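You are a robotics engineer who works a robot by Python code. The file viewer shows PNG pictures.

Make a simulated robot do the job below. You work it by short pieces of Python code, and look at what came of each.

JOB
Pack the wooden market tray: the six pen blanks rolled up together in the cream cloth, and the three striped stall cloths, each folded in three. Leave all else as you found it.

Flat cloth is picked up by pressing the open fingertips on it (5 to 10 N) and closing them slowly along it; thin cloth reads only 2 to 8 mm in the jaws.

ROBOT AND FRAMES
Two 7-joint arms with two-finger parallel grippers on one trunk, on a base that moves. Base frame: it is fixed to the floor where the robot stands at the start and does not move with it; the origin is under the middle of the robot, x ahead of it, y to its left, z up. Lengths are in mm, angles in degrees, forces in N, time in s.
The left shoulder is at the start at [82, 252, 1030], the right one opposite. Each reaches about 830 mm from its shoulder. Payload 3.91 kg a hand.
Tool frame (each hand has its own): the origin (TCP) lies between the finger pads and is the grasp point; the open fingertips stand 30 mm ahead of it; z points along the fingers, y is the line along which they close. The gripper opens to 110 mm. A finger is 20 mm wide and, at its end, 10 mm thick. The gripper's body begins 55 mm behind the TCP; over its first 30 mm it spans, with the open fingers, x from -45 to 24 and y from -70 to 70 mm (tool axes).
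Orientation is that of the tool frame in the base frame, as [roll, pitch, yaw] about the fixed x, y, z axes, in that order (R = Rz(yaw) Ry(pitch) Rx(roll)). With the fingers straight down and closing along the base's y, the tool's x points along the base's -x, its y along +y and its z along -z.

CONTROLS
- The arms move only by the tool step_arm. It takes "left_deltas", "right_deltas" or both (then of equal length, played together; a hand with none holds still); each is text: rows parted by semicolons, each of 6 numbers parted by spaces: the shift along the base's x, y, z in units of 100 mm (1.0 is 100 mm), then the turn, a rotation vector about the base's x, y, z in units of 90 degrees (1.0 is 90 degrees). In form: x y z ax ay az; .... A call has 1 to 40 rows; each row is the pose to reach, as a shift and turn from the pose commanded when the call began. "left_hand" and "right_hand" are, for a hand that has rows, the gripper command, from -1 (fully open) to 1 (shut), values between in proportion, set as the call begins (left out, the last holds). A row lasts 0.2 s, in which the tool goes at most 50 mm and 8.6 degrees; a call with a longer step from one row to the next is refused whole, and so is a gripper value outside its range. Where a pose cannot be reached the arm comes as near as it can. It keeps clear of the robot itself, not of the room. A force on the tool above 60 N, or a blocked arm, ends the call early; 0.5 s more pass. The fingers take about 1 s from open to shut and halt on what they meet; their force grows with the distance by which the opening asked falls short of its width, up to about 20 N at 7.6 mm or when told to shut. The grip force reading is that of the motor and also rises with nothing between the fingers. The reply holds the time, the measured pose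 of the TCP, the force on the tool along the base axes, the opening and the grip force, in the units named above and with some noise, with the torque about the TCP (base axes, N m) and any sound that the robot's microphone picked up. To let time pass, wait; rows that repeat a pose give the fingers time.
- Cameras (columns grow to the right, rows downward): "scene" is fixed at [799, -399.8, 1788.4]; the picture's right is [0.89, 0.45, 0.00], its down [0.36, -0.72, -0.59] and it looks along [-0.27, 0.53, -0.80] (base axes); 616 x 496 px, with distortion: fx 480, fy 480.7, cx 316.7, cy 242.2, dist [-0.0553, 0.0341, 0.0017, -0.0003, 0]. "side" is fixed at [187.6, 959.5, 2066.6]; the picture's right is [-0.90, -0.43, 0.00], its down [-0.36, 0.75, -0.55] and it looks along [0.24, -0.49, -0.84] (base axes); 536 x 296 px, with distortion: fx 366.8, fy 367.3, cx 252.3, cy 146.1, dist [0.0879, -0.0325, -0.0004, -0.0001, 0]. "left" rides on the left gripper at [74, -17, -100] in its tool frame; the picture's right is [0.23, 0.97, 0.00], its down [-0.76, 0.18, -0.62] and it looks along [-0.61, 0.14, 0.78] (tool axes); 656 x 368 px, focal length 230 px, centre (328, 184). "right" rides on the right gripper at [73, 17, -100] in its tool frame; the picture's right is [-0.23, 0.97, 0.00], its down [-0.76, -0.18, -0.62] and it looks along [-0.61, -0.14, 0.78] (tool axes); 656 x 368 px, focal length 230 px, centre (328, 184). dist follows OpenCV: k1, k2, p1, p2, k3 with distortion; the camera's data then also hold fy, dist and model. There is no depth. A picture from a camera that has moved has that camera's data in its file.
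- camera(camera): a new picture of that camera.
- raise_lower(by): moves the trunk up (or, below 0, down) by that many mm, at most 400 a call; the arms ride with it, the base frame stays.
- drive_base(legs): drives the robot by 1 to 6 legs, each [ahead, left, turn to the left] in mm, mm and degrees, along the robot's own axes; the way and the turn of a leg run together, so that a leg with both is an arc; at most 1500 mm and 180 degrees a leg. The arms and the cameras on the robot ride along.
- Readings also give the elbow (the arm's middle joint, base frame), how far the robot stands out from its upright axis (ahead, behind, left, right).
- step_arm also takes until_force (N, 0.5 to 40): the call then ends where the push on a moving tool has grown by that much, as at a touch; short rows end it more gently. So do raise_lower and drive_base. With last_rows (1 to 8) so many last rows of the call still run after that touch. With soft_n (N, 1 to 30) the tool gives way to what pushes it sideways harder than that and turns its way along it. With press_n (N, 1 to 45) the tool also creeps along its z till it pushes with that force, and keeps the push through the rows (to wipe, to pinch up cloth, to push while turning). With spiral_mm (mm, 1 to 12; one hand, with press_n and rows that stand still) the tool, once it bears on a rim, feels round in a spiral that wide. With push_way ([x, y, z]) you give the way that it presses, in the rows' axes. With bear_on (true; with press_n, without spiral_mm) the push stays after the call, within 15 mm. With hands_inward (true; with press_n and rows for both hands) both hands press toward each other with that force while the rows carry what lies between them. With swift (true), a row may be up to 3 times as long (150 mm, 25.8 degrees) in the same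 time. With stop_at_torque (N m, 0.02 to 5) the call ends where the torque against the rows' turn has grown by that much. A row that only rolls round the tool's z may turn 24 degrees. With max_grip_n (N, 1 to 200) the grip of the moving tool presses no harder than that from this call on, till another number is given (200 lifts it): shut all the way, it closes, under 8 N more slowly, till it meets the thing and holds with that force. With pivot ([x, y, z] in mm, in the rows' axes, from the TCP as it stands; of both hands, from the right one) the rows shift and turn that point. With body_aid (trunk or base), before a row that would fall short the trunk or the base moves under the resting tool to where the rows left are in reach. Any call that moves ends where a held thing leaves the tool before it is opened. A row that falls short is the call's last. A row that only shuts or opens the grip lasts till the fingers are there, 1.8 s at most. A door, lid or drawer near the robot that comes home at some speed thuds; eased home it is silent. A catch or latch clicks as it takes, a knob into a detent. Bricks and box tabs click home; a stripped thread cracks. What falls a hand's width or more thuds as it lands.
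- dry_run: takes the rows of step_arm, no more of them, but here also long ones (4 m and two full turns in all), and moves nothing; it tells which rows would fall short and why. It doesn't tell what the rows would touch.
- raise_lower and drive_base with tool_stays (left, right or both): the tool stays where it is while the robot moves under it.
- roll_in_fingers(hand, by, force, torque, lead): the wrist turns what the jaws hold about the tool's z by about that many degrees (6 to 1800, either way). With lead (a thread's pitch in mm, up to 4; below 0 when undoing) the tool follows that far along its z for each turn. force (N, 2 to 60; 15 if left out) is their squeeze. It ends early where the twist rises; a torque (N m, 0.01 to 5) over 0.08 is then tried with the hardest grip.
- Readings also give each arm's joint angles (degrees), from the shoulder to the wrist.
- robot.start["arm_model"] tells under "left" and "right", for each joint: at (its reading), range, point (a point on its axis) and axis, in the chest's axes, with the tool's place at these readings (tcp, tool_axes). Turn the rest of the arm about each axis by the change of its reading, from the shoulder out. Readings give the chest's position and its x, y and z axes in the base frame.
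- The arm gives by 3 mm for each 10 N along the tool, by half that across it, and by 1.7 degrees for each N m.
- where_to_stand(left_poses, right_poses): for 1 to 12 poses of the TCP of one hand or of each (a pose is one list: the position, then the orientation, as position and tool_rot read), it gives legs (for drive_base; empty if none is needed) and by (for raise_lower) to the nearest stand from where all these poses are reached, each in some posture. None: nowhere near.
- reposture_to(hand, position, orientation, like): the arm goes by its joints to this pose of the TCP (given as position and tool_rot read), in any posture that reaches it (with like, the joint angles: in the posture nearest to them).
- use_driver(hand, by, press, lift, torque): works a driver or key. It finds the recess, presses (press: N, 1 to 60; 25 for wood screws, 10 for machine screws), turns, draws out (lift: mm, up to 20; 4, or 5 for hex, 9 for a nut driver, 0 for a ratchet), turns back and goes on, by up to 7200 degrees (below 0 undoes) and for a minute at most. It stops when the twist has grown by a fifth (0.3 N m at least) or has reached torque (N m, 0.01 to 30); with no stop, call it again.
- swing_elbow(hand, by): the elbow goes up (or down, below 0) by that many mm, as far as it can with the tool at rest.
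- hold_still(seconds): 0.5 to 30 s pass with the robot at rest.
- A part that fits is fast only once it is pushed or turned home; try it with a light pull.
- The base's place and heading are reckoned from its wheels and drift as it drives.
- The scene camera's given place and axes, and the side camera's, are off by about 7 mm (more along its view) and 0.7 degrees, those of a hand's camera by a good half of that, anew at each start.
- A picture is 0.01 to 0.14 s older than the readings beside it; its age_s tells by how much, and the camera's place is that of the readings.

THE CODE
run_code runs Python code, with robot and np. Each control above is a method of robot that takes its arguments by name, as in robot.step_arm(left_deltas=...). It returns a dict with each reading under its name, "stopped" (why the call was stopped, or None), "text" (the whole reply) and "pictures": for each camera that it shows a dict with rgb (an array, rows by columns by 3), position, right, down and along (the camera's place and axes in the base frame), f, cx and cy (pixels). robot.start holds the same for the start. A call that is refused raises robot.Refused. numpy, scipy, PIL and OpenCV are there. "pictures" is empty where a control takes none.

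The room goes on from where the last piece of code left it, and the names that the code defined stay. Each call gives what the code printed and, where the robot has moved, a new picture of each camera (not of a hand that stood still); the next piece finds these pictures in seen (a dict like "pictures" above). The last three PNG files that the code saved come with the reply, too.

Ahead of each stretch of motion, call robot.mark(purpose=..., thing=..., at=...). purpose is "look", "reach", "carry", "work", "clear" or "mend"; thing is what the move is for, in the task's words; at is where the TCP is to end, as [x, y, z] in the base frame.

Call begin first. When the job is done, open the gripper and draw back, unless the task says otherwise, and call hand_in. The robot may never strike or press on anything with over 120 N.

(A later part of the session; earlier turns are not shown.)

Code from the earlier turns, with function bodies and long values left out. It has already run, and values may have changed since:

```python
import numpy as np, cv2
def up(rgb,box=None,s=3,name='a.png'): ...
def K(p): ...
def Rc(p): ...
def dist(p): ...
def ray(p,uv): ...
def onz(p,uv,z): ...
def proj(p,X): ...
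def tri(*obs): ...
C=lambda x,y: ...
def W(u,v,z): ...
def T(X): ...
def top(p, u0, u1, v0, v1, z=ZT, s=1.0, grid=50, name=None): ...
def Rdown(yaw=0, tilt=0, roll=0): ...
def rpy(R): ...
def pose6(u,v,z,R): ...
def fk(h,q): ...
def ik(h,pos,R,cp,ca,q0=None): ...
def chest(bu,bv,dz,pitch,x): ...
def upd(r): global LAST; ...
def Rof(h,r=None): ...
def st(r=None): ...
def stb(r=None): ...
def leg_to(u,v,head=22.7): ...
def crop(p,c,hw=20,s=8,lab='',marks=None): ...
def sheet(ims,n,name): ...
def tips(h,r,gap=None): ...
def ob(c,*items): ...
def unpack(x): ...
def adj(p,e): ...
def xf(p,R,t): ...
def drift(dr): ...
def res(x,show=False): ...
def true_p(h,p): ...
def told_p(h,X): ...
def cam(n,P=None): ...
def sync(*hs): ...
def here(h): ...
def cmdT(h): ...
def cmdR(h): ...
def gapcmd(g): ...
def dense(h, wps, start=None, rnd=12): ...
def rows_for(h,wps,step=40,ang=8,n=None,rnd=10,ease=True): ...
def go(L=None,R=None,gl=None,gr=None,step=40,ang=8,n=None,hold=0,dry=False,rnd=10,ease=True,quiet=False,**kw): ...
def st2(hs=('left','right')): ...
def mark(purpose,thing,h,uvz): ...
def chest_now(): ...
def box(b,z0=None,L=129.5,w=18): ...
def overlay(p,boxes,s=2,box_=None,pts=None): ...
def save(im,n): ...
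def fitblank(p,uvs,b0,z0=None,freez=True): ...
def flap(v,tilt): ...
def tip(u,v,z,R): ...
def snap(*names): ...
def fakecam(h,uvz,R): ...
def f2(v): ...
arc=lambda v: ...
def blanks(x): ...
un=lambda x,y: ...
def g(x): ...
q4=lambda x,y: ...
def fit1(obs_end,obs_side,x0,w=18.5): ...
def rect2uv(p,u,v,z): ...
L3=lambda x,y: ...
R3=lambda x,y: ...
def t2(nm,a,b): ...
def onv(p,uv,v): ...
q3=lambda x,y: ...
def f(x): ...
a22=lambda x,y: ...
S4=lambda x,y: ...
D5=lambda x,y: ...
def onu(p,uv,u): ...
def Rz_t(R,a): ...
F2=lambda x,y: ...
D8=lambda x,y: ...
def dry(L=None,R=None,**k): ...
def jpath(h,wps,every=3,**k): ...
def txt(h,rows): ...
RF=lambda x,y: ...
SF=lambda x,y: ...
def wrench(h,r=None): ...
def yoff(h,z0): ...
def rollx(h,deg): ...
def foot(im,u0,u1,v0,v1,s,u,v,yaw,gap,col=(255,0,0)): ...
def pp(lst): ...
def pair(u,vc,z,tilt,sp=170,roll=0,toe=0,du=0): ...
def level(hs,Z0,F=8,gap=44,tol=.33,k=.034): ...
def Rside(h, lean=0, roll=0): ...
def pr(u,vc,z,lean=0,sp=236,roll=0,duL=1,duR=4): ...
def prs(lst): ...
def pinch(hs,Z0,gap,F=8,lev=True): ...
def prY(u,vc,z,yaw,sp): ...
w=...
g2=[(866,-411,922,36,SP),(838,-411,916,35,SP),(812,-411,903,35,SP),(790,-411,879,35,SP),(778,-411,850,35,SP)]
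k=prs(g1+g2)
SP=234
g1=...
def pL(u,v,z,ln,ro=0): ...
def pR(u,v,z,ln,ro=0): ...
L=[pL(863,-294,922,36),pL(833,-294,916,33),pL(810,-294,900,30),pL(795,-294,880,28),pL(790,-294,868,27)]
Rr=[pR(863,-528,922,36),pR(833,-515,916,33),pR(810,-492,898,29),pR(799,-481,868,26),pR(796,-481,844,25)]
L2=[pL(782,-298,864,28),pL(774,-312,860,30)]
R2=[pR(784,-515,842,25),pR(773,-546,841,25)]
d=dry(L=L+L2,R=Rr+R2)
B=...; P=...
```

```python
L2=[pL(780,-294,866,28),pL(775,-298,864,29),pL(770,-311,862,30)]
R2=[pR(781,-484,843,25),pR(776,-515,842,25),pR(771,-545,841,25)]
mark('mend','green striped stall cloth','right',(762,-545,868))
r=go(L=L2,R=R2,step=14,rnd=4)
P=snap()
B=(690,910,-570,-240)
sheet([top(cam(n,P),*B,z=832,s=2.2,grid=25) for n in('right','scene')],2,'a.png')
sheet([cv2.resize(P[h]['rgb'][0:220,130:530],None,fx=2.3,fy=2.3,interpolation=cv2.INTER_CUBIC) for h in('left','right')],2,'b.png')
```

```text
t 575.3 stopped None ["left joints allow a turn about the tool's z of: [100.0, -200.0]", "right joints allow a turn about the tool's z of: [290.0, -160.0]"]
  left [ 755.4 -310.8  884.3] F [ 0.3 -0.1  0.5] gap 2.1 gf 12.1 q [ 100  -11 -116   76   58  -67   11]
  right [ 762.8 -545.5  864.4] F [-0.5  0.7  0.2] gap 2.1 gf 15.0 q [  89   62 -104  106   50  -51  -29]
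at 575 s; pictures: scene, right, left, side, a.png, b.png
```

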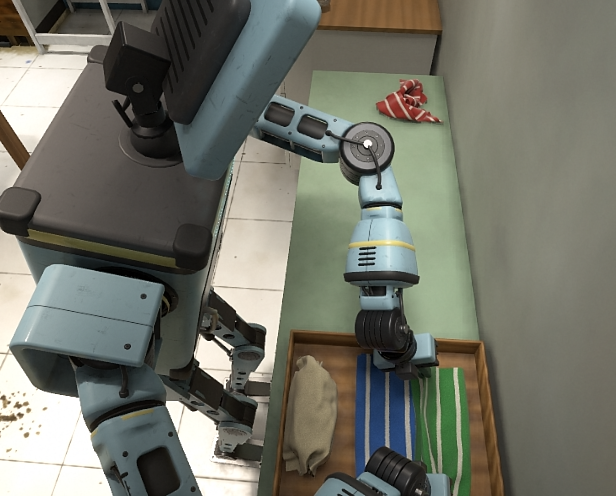

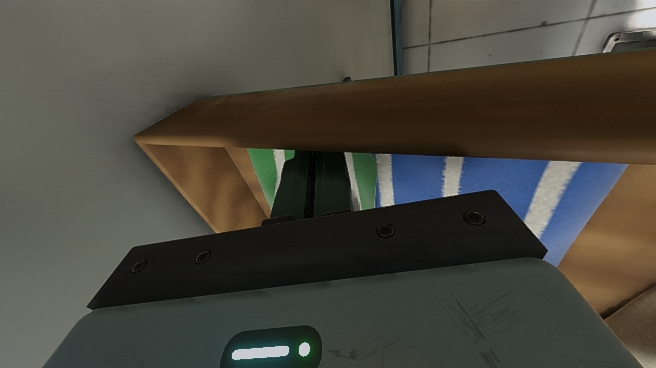

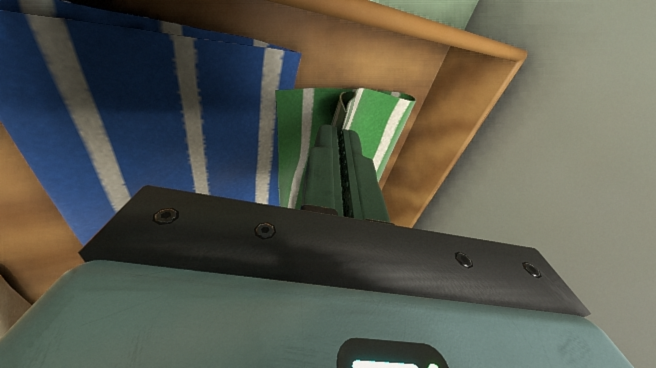

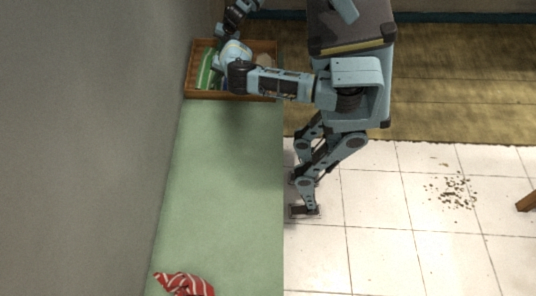

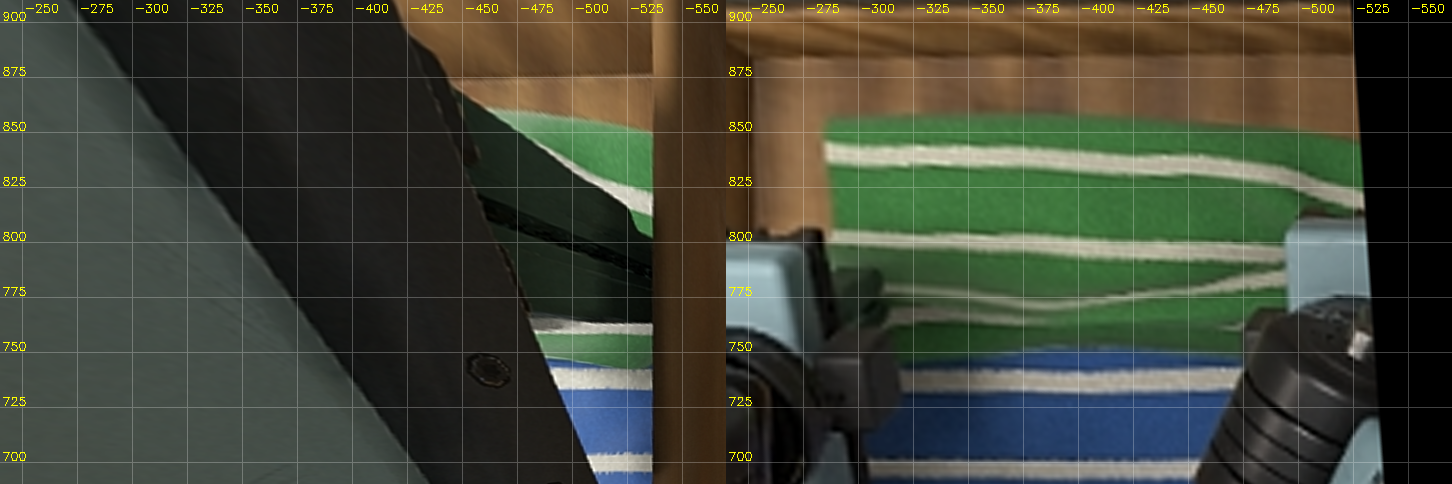

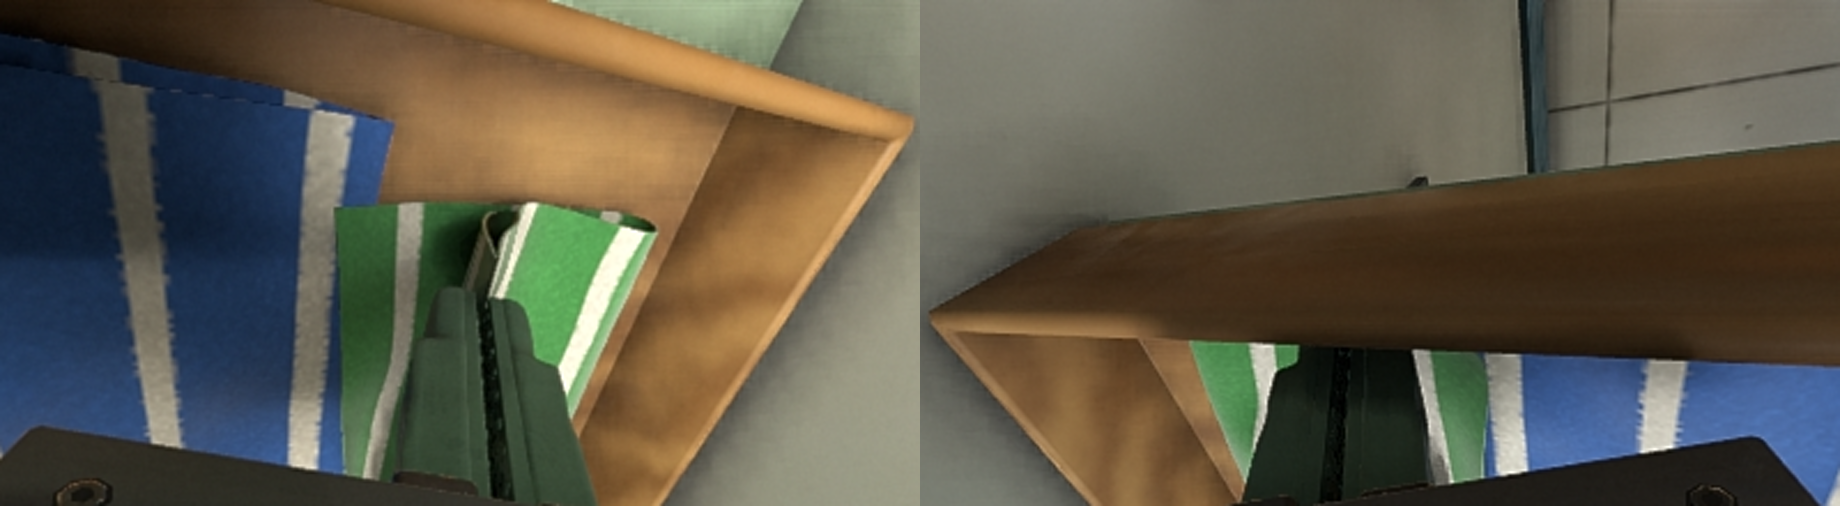

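```python
L=[pL(778,-306,895,28),pL(800,-298,965,25),pL(822,-292,1012,23)]
Rr=[pR(778,-540,888,26),pR(800,-532,965,25),pR(822,-526,1012,23)]
mark('mend','green striped stall cloth','right',(814,-526,1040))
r=go(L=L,R=Rr,step=22,rnd=5)
P=snap()
B=(690,910,-570,-240)
sheet([top(cam(n,P),*B,z=832,s=2.2,grid=25) for n in('left','right','scene')],2,'a.png')
sheet([cv2.resize(P[h]['rgb'][0:220,130:530],None,fx=2.3,fy=2.3,interpolation=cv2.INTER_CUBIC) for h in('left','right')],2,'b.png')
```

```text
t 577.9 stopped None ["left joints allow a turn about the tool's z of: [160.0, -210.0]", "right joints allow a turn about the tool's z of: [220.0, -130.0]"]
  left [ 811.  -291.2 1036. ] F [ 0.1 -0.7  0. ] gap 2.1 gf 12.6 q [ 112   -5 -102   71   78  -75  -10]
  right [ 814.6 -526.7 1036.8] F [-0.3  0.3  0.1] gap 2.1 gf 14.7 q [108  59 -97 104  73 -70 -41]
at 578 s; pictures: scene, right, left, side, a.png, b.png
```

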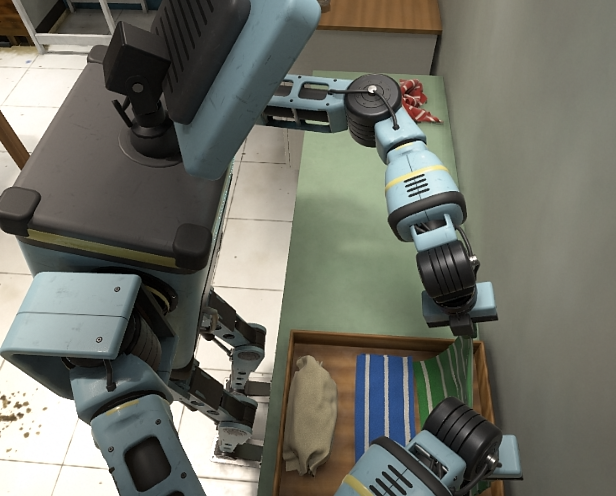

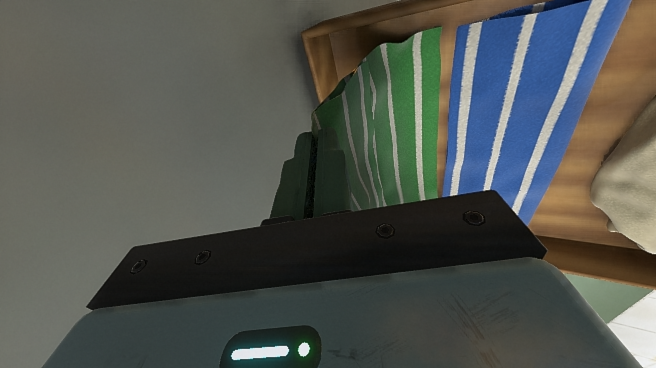

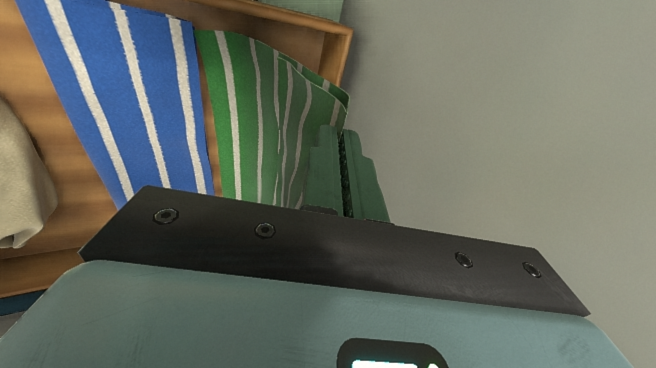

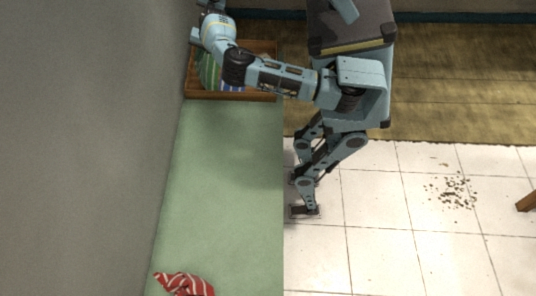

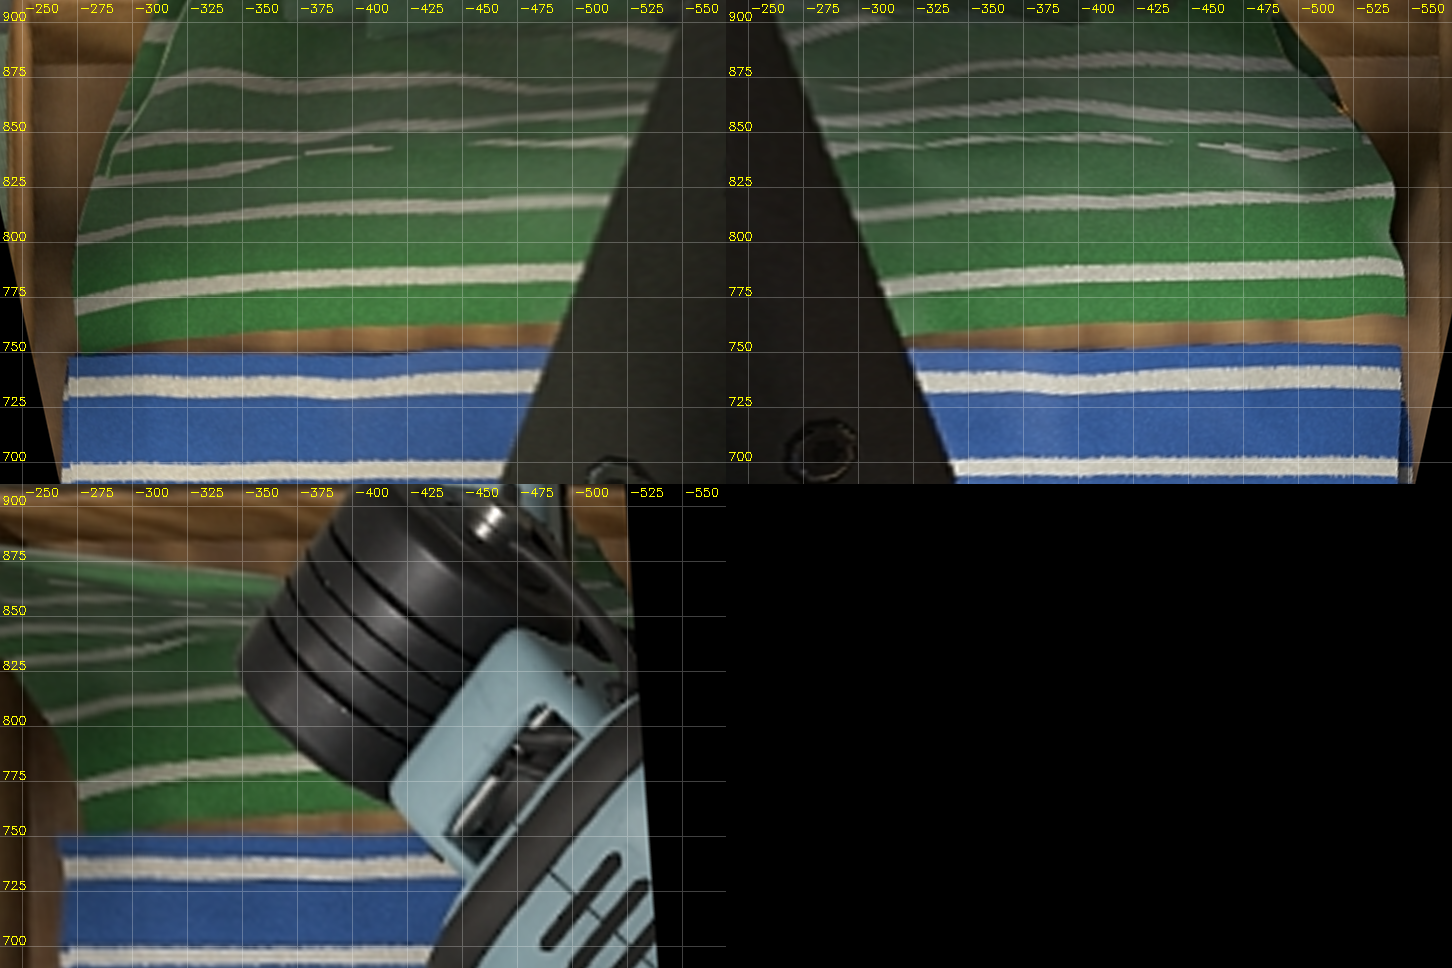

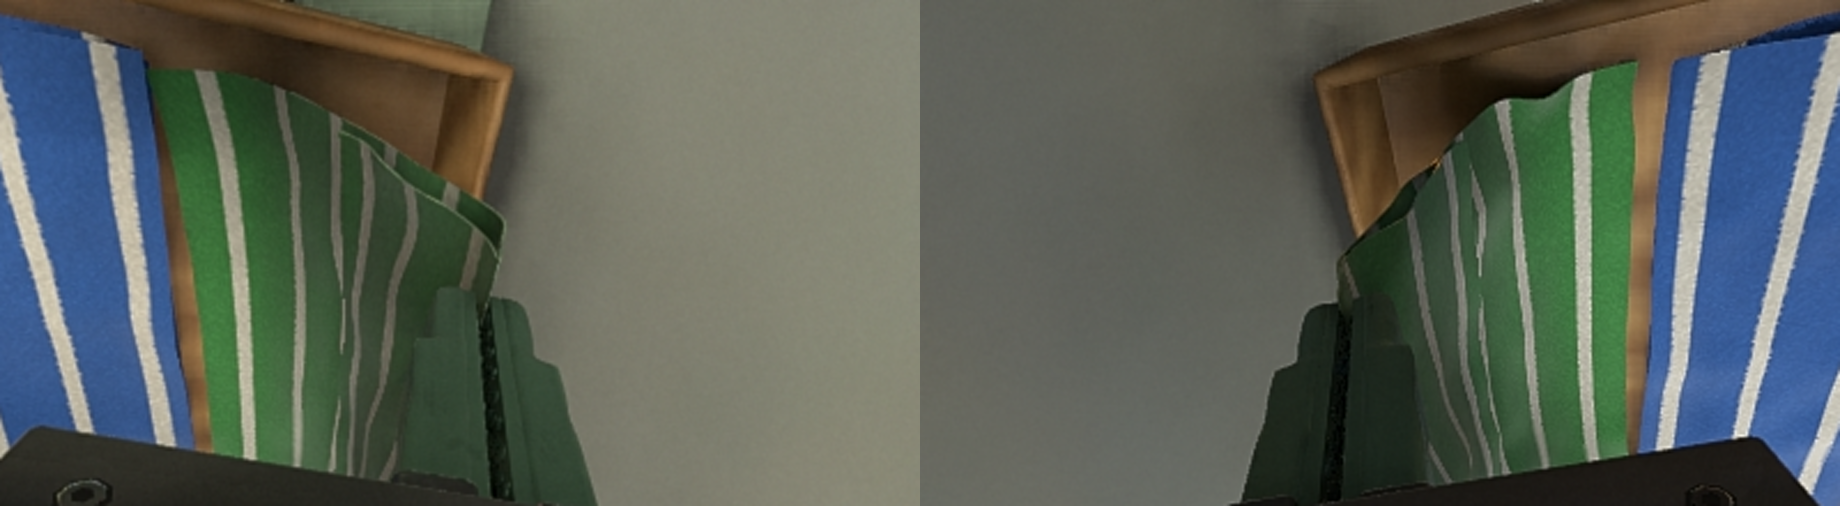

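```python
seq=[(847,982,30),(866,936,36),(864,921,36),(833,915,35),(808,900,35),(788,877,35),(776,853,35)]
L=[pL(u-min(4,i*1.5),-293,z,ln) for i,(u,z,ln) in enumerate(seq)]
Rr=[pR(u+min(4,max(0,i-1)*2),-527,z,ln) for i,(u,z,ln) in enumerate(seq)]
d=dry(L=L,R=Rr);print(d)
if d.startswith('every'):
    mark('work','green striped stall cloth','left',(756,-293,878))
    r=go(L=L,R=Rr,step=18,rnd=3)
    P=snap()
    B=(690,910,-570,-240)
    sheet([top(cam(n,P),*B,z=836,s=2.2,grid=25) for n in('left','right','scene')],2,'a.png')
    sheet([cv2.resize(P[h]['rgb'][0:220,130:530],None,fx=2.3,fy=2.3,interpolation=cv2.INTER_CUBIC) for h in('left','right')],2,'b.png')
```

```text
every row is in reach
t 581.6 stopped None ["left joints allow a turn about the tool's z of: [80.0, -200.0]", "right joints allow a turn about the tool's z of: [280.0, -180.0]"]
  left [ 755.4 -292.8  873.7] F [ 0.1 -0.5  0.3] gap 2.1 gf 12.3 q [ 100   -9 -119   80   50  -67   18]
  right [ 766.6 -527.5  874.3] F [-0.1  0.4  0.3] gap 2.1 gf 14.9 q [  85   63 -102  111   32  -50  -16]
at 582 s; pictures: scene, right, left, side, a.png, b.png
```

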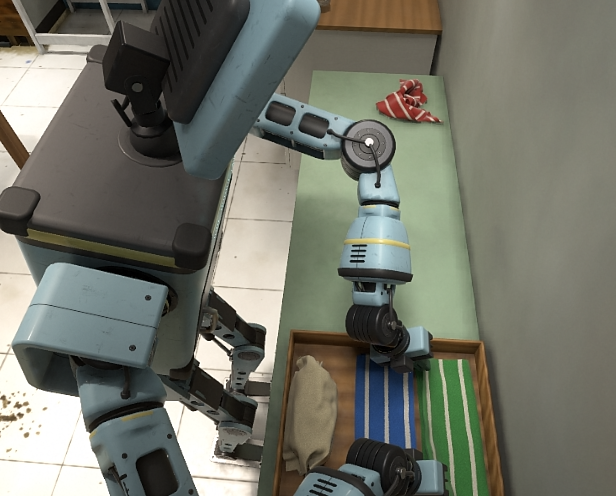

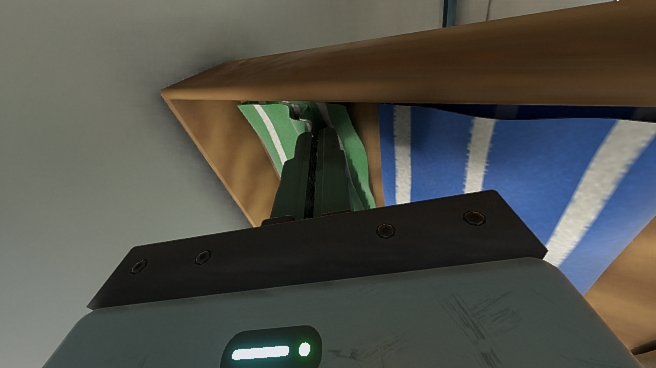

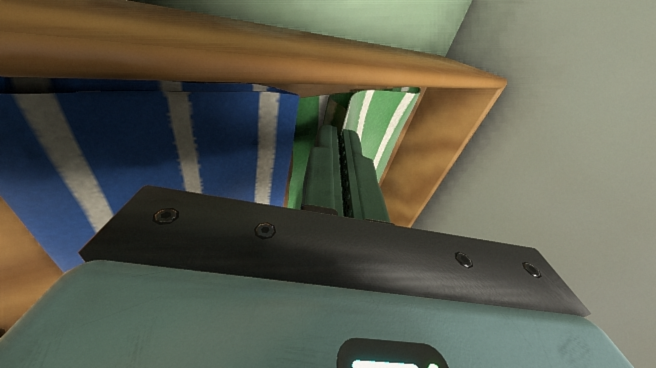

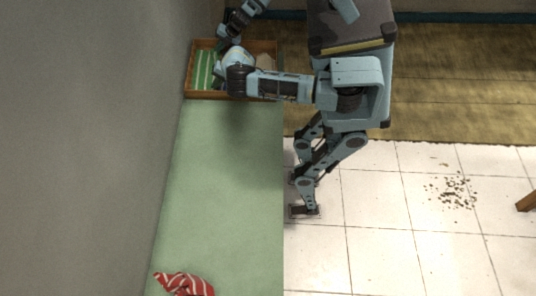

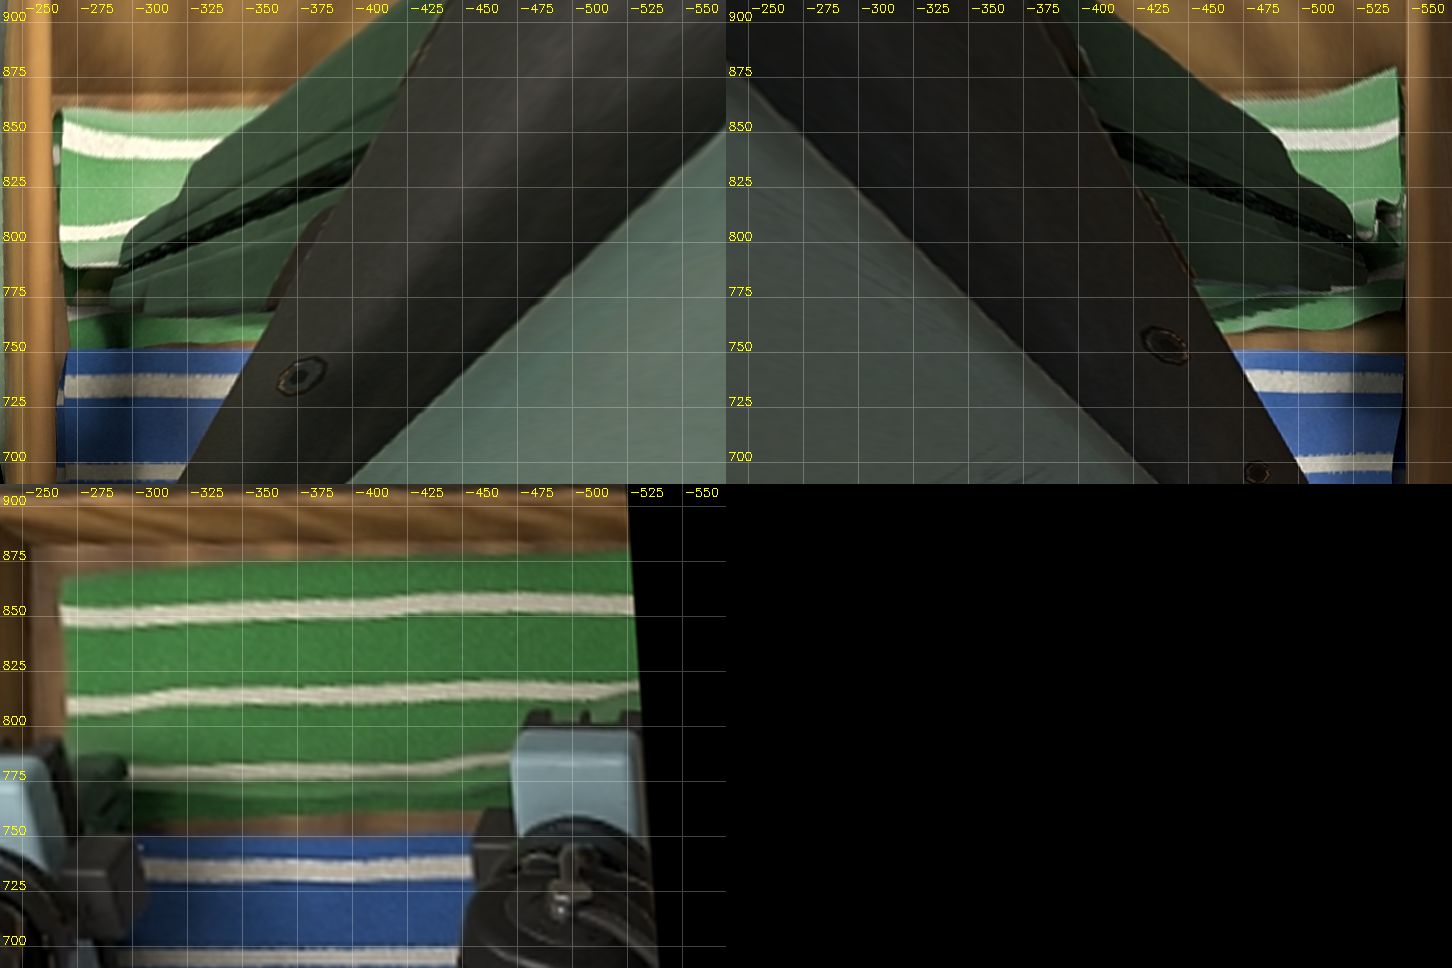

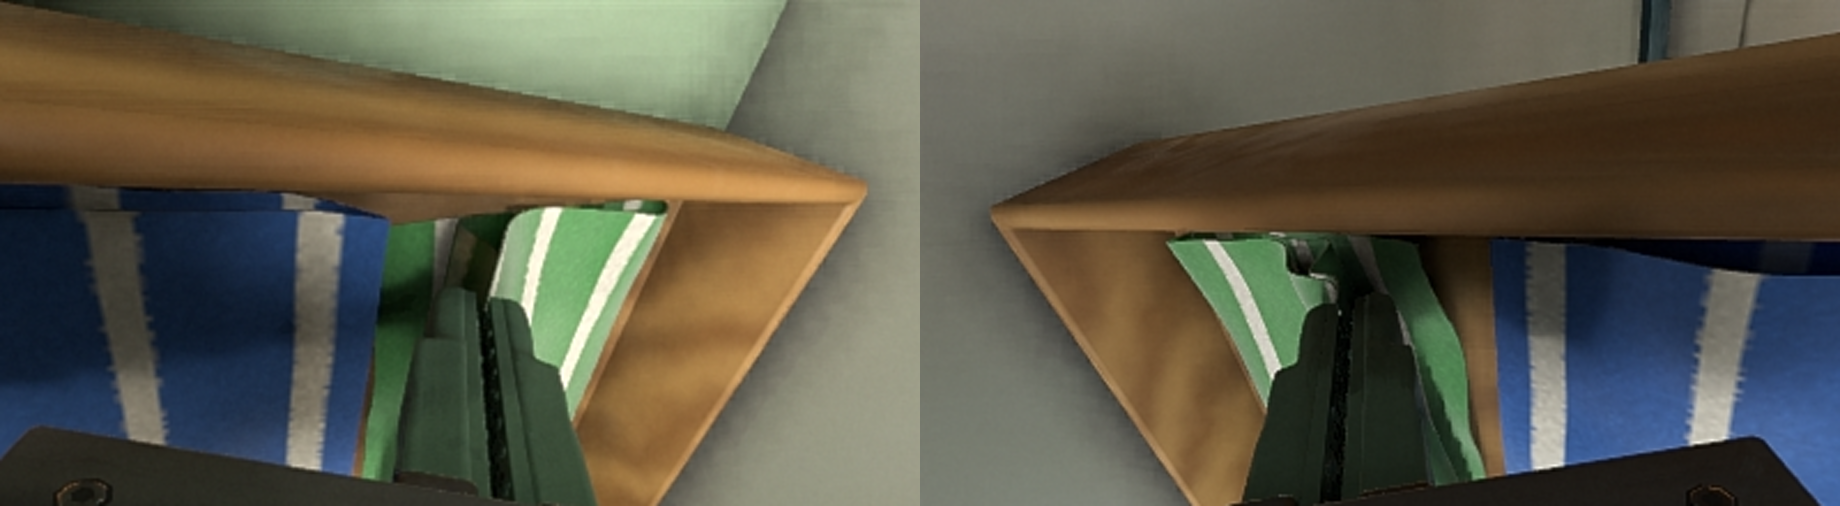

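```python
mark('clear','green striped stall cloth','left',(712,-290,950))
go(L=[pL(769,-293,852,35)],R=[pR(775,-527,851,35)],n=2,quiet=True)
go(L=[],R=[],n=2,gl=18,gr=18,quiet=True)
r=go(L=[pL(752,-292,878,33),pL(735,-288,930,18)],R=[pR(757,-528,878,33),pR(738,-530,930,15)],step=28)
P=snap()
B=(600,910,-570,-240)
sheet([top(cam(n,P),*B,z=836,s=2,grid=25) for n in('left','right','scene')],3,'a.png')
sheet([cv2.resize(P[h]['rgb'][0:220,130:530],None,fx=2.3,fy=2.3,interpolation=cv2.INTER_CUBIC) for h in('left','right')],2,'b.png')
```

```text
t 584.7 stopped None ["left joints allow a turn about the tool's z of: [170.0, -200.0]", "right joints allow a turn about the tool's z of: [210.0, -140.0]"]
  left [ 726.2 -287.3  955.1] F [ 0.3 -0.2  0.1] gap 18.3 gf 0.0 q [ 107   -3 -107   86   74  -73    4]
  right [ 733.8 -530.5  955.8] F [-0.3  0.3  0.1] gap 18.3 gf 0.1 q [ 101   65 -101  114   69  -68  -36]
at 585 s; pictures: scene, right, left, side, a.png, b.png
```

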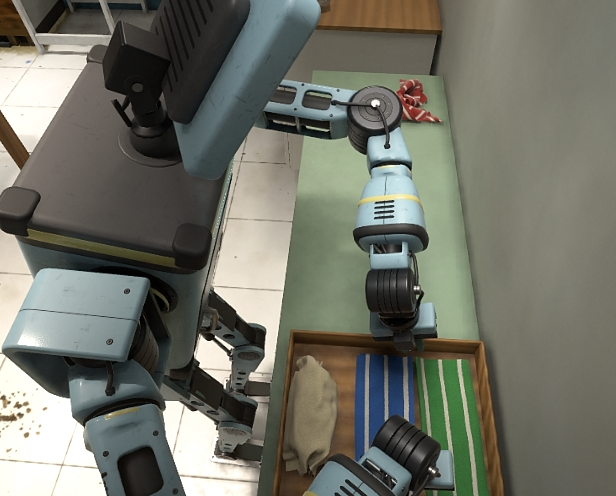

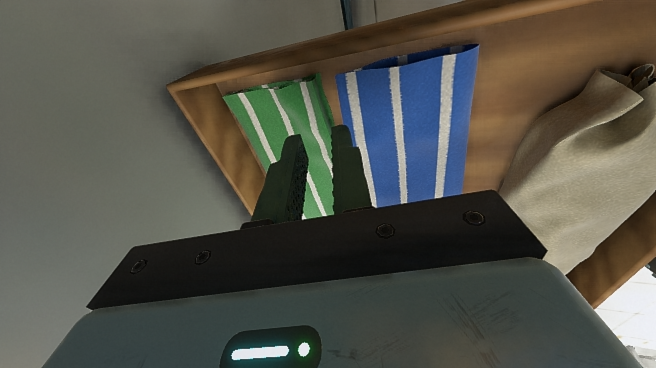

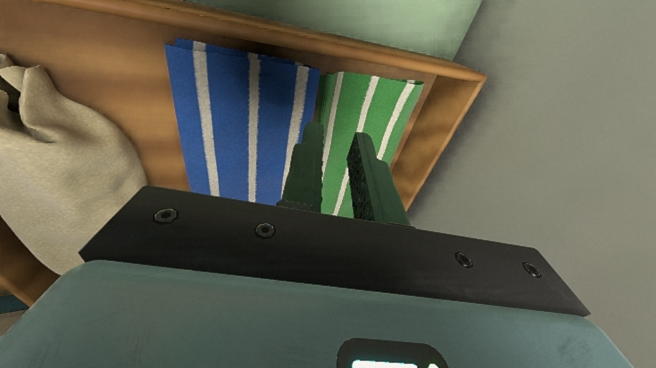

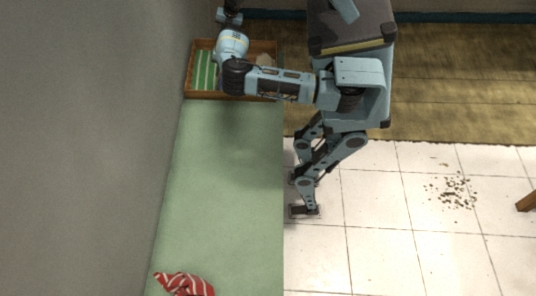

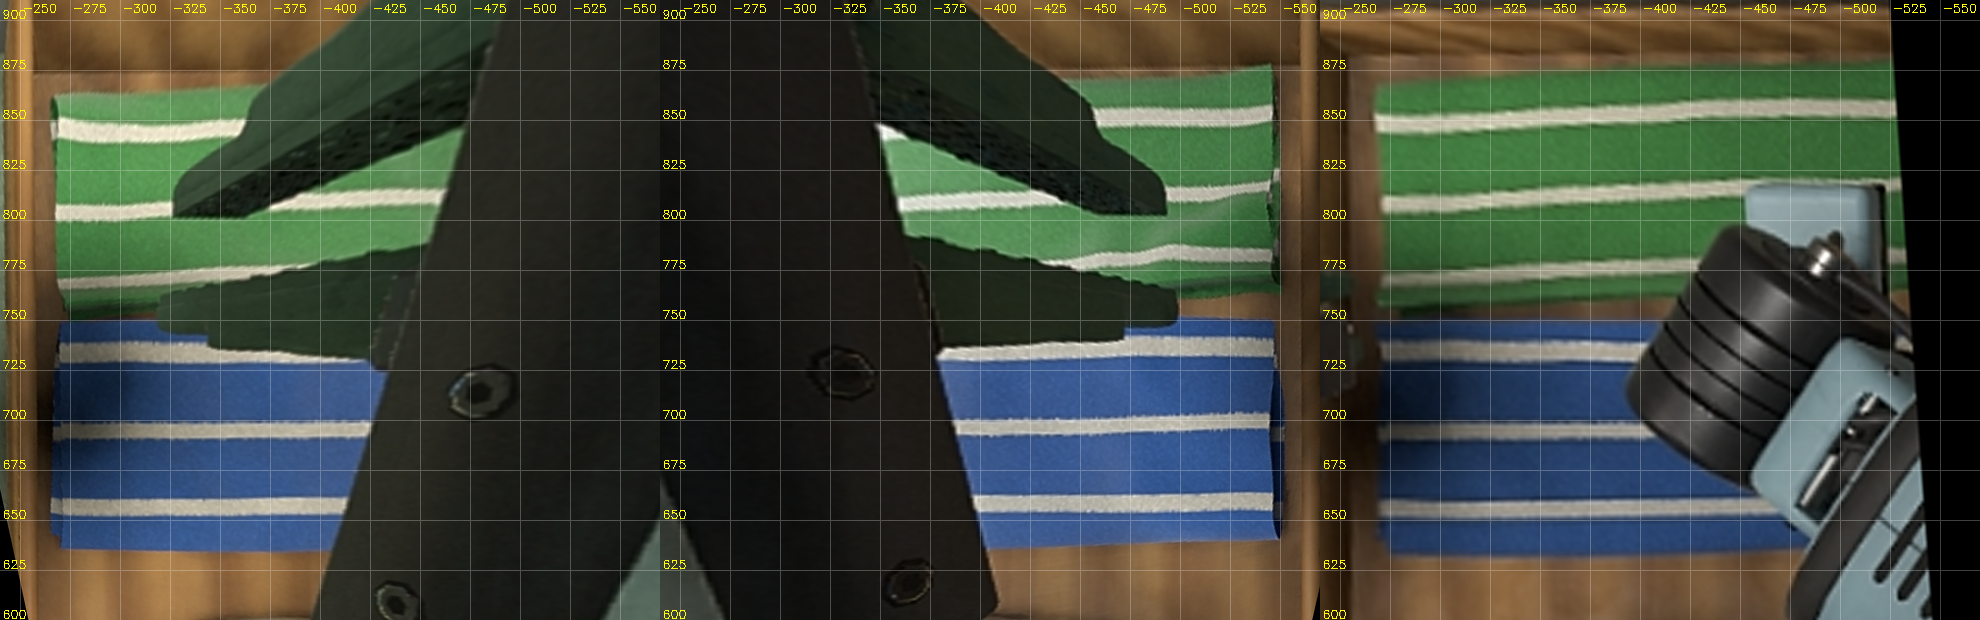

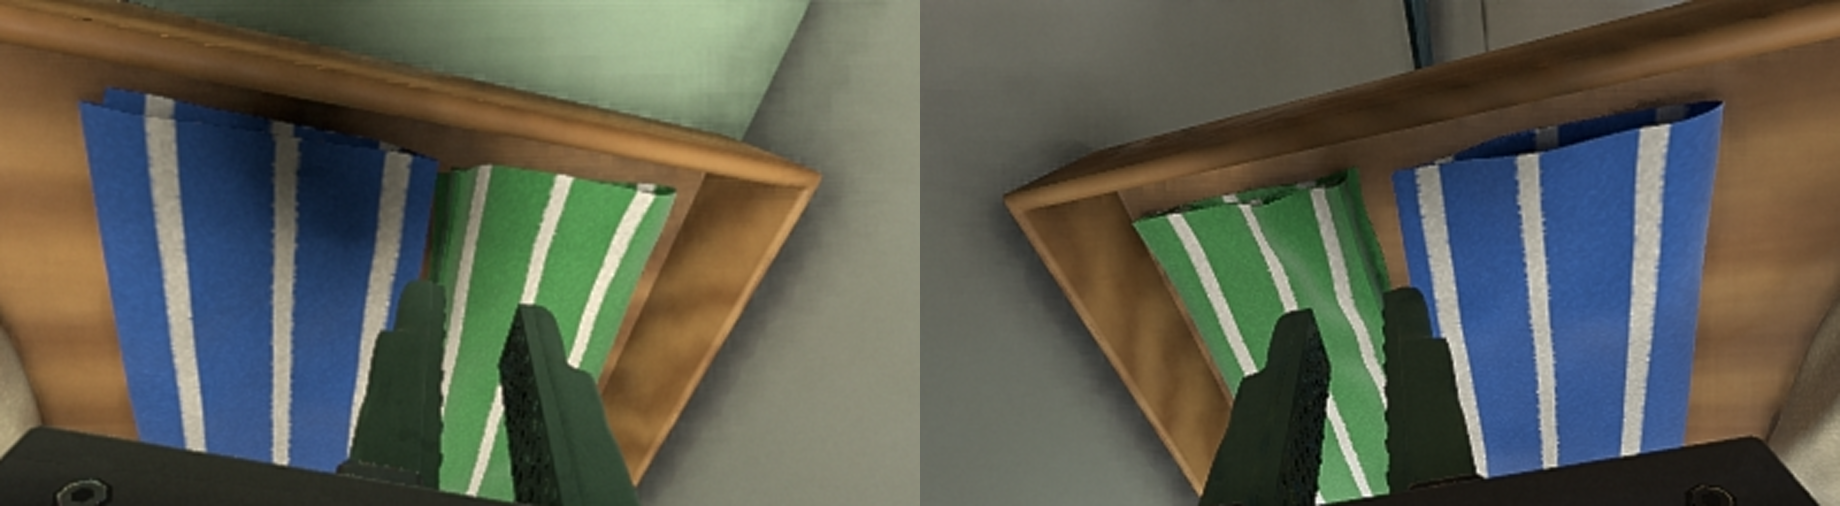

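```python
L=[tip(700,-150,985,Rdown(-65,0,0)),tip(690,180,1000,Rdown(-10,8)),tip(765,455,935,Rdown(35,18))]
d=dry(L=L+[tip(850,512,826,Rdown(38,40))]);print(d)
if d.startswith('every'):
    mark('reach','red striped stall cloth','left',(757,450,963))
    r=go(L=L,gl=44,step=45)
    P=snap()
    up(P['left']['rgb'],(150,0,600,230),3.8,'a.png')
    B=(650,900,460,740)
    sheet([top(cam(n,P),*B,z=826,s=3,grid=25) for n in('scene','left')],2,'b.png')
```

```text
every row is in reach
t 589.0 stopped None ["left joints allow a turn about the tool's z of: [200.0, -130.0]"]
  left [756.3 450.3 960. ] F [ 0.3 -0.2 -0.1] gap 44.1 gf 0.1 q [ 105   75 -106   71   85  -60   35]
at 589 s; pictures: scene, left, side, a.png, b.png
```

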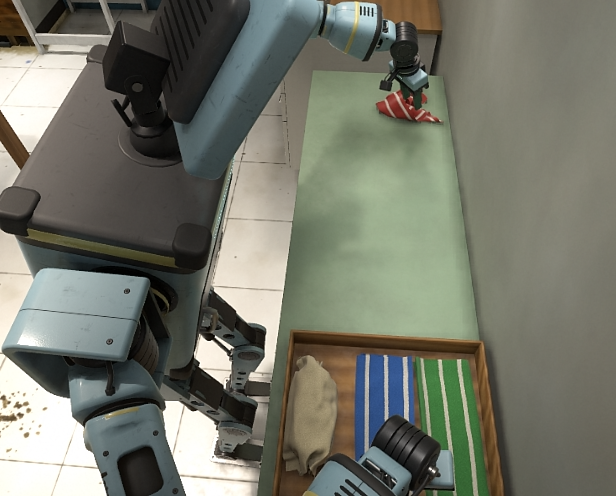

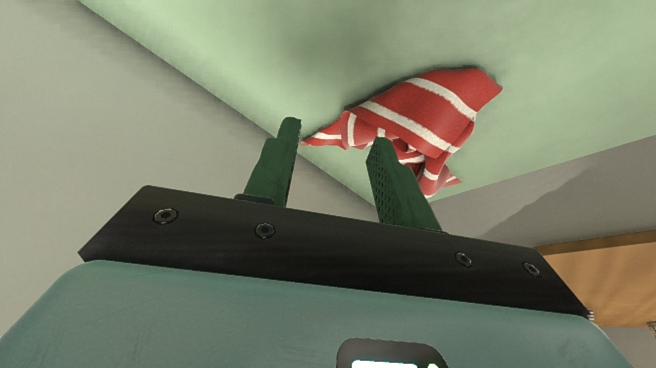

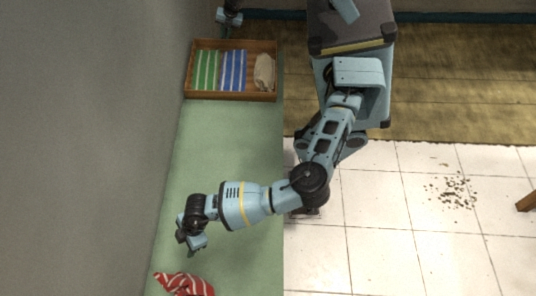

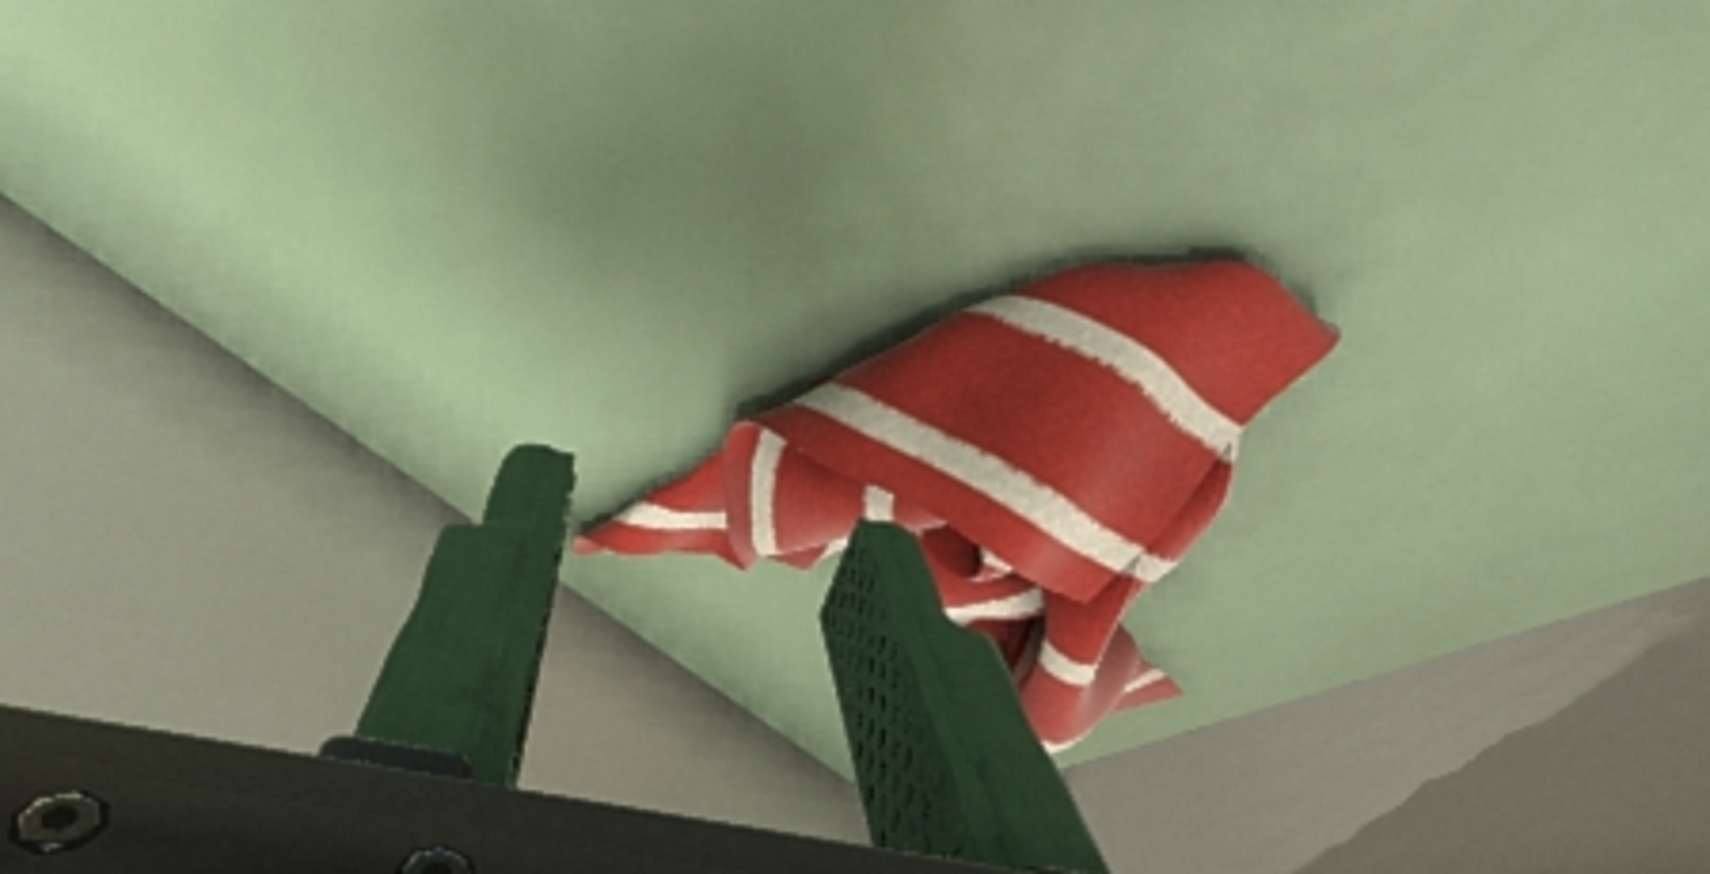

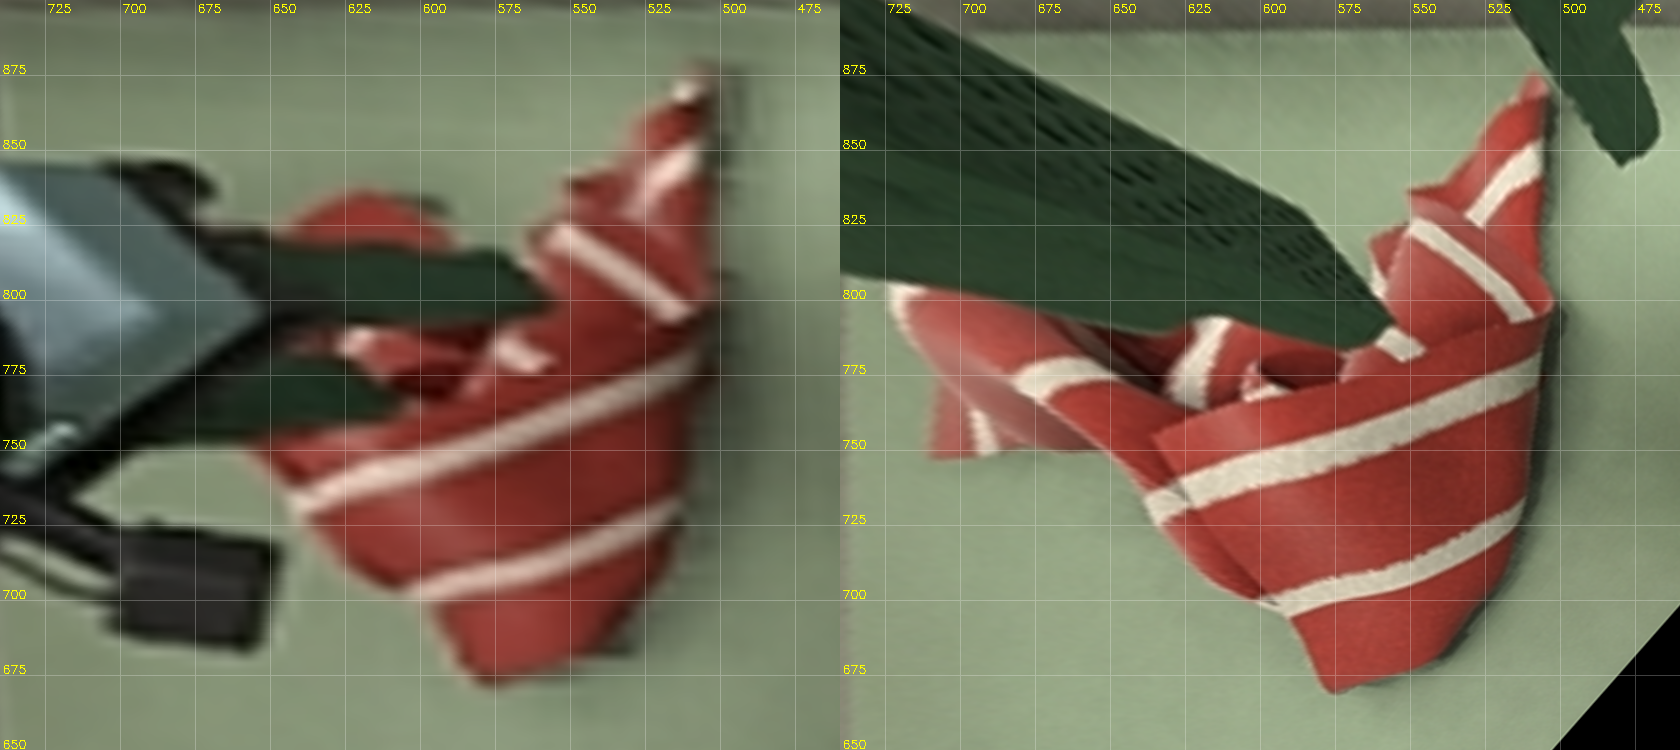

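```python
PA=P
L=[tip(735,530,935,Rdown(50,8)),tip(728,566,925,Rdown(60,3))]
d=dry(L=L+[tip(735,575,855,Rdown(60,8))]);print(d)
mark('reach','red striped stall cloth','left',(727,565,955))
r=go(L=L,gl=50,step=35)
P=snap()
up(P['left']['rgb'],(150,0,530,230),4.4,'a.png')
up(PA['left']['rgb'],(330,60,530,210),7,'b.png')
```

```text
left hand would fall short: row 4, 5, 6, 7 (row 4: the arm is stretched; short by 7.0 mm and 2.0 degrees; the last pose is in reach with the trunk moved by -50.0 mm; with body_aid the robot looks for a place from which the rows are in reach)
t 590.5 stopped None ['left hand out of reach, approached as far as the arm can: row 4 (row 4: the arm is stretched; short by 8.0 mm and 2.0 degrees)', "left joints allow a turn about the tool's z of: [180.0, -160.0]"]
  left [729.3 545.5 955.8] F [ 0.3 -1.  -0.2] gap 50.2 gf 0.0 q [ 96  54 -98  12 104 -76  12]
at 591 s; pictures: scene, left, side, a.png, b.png
```

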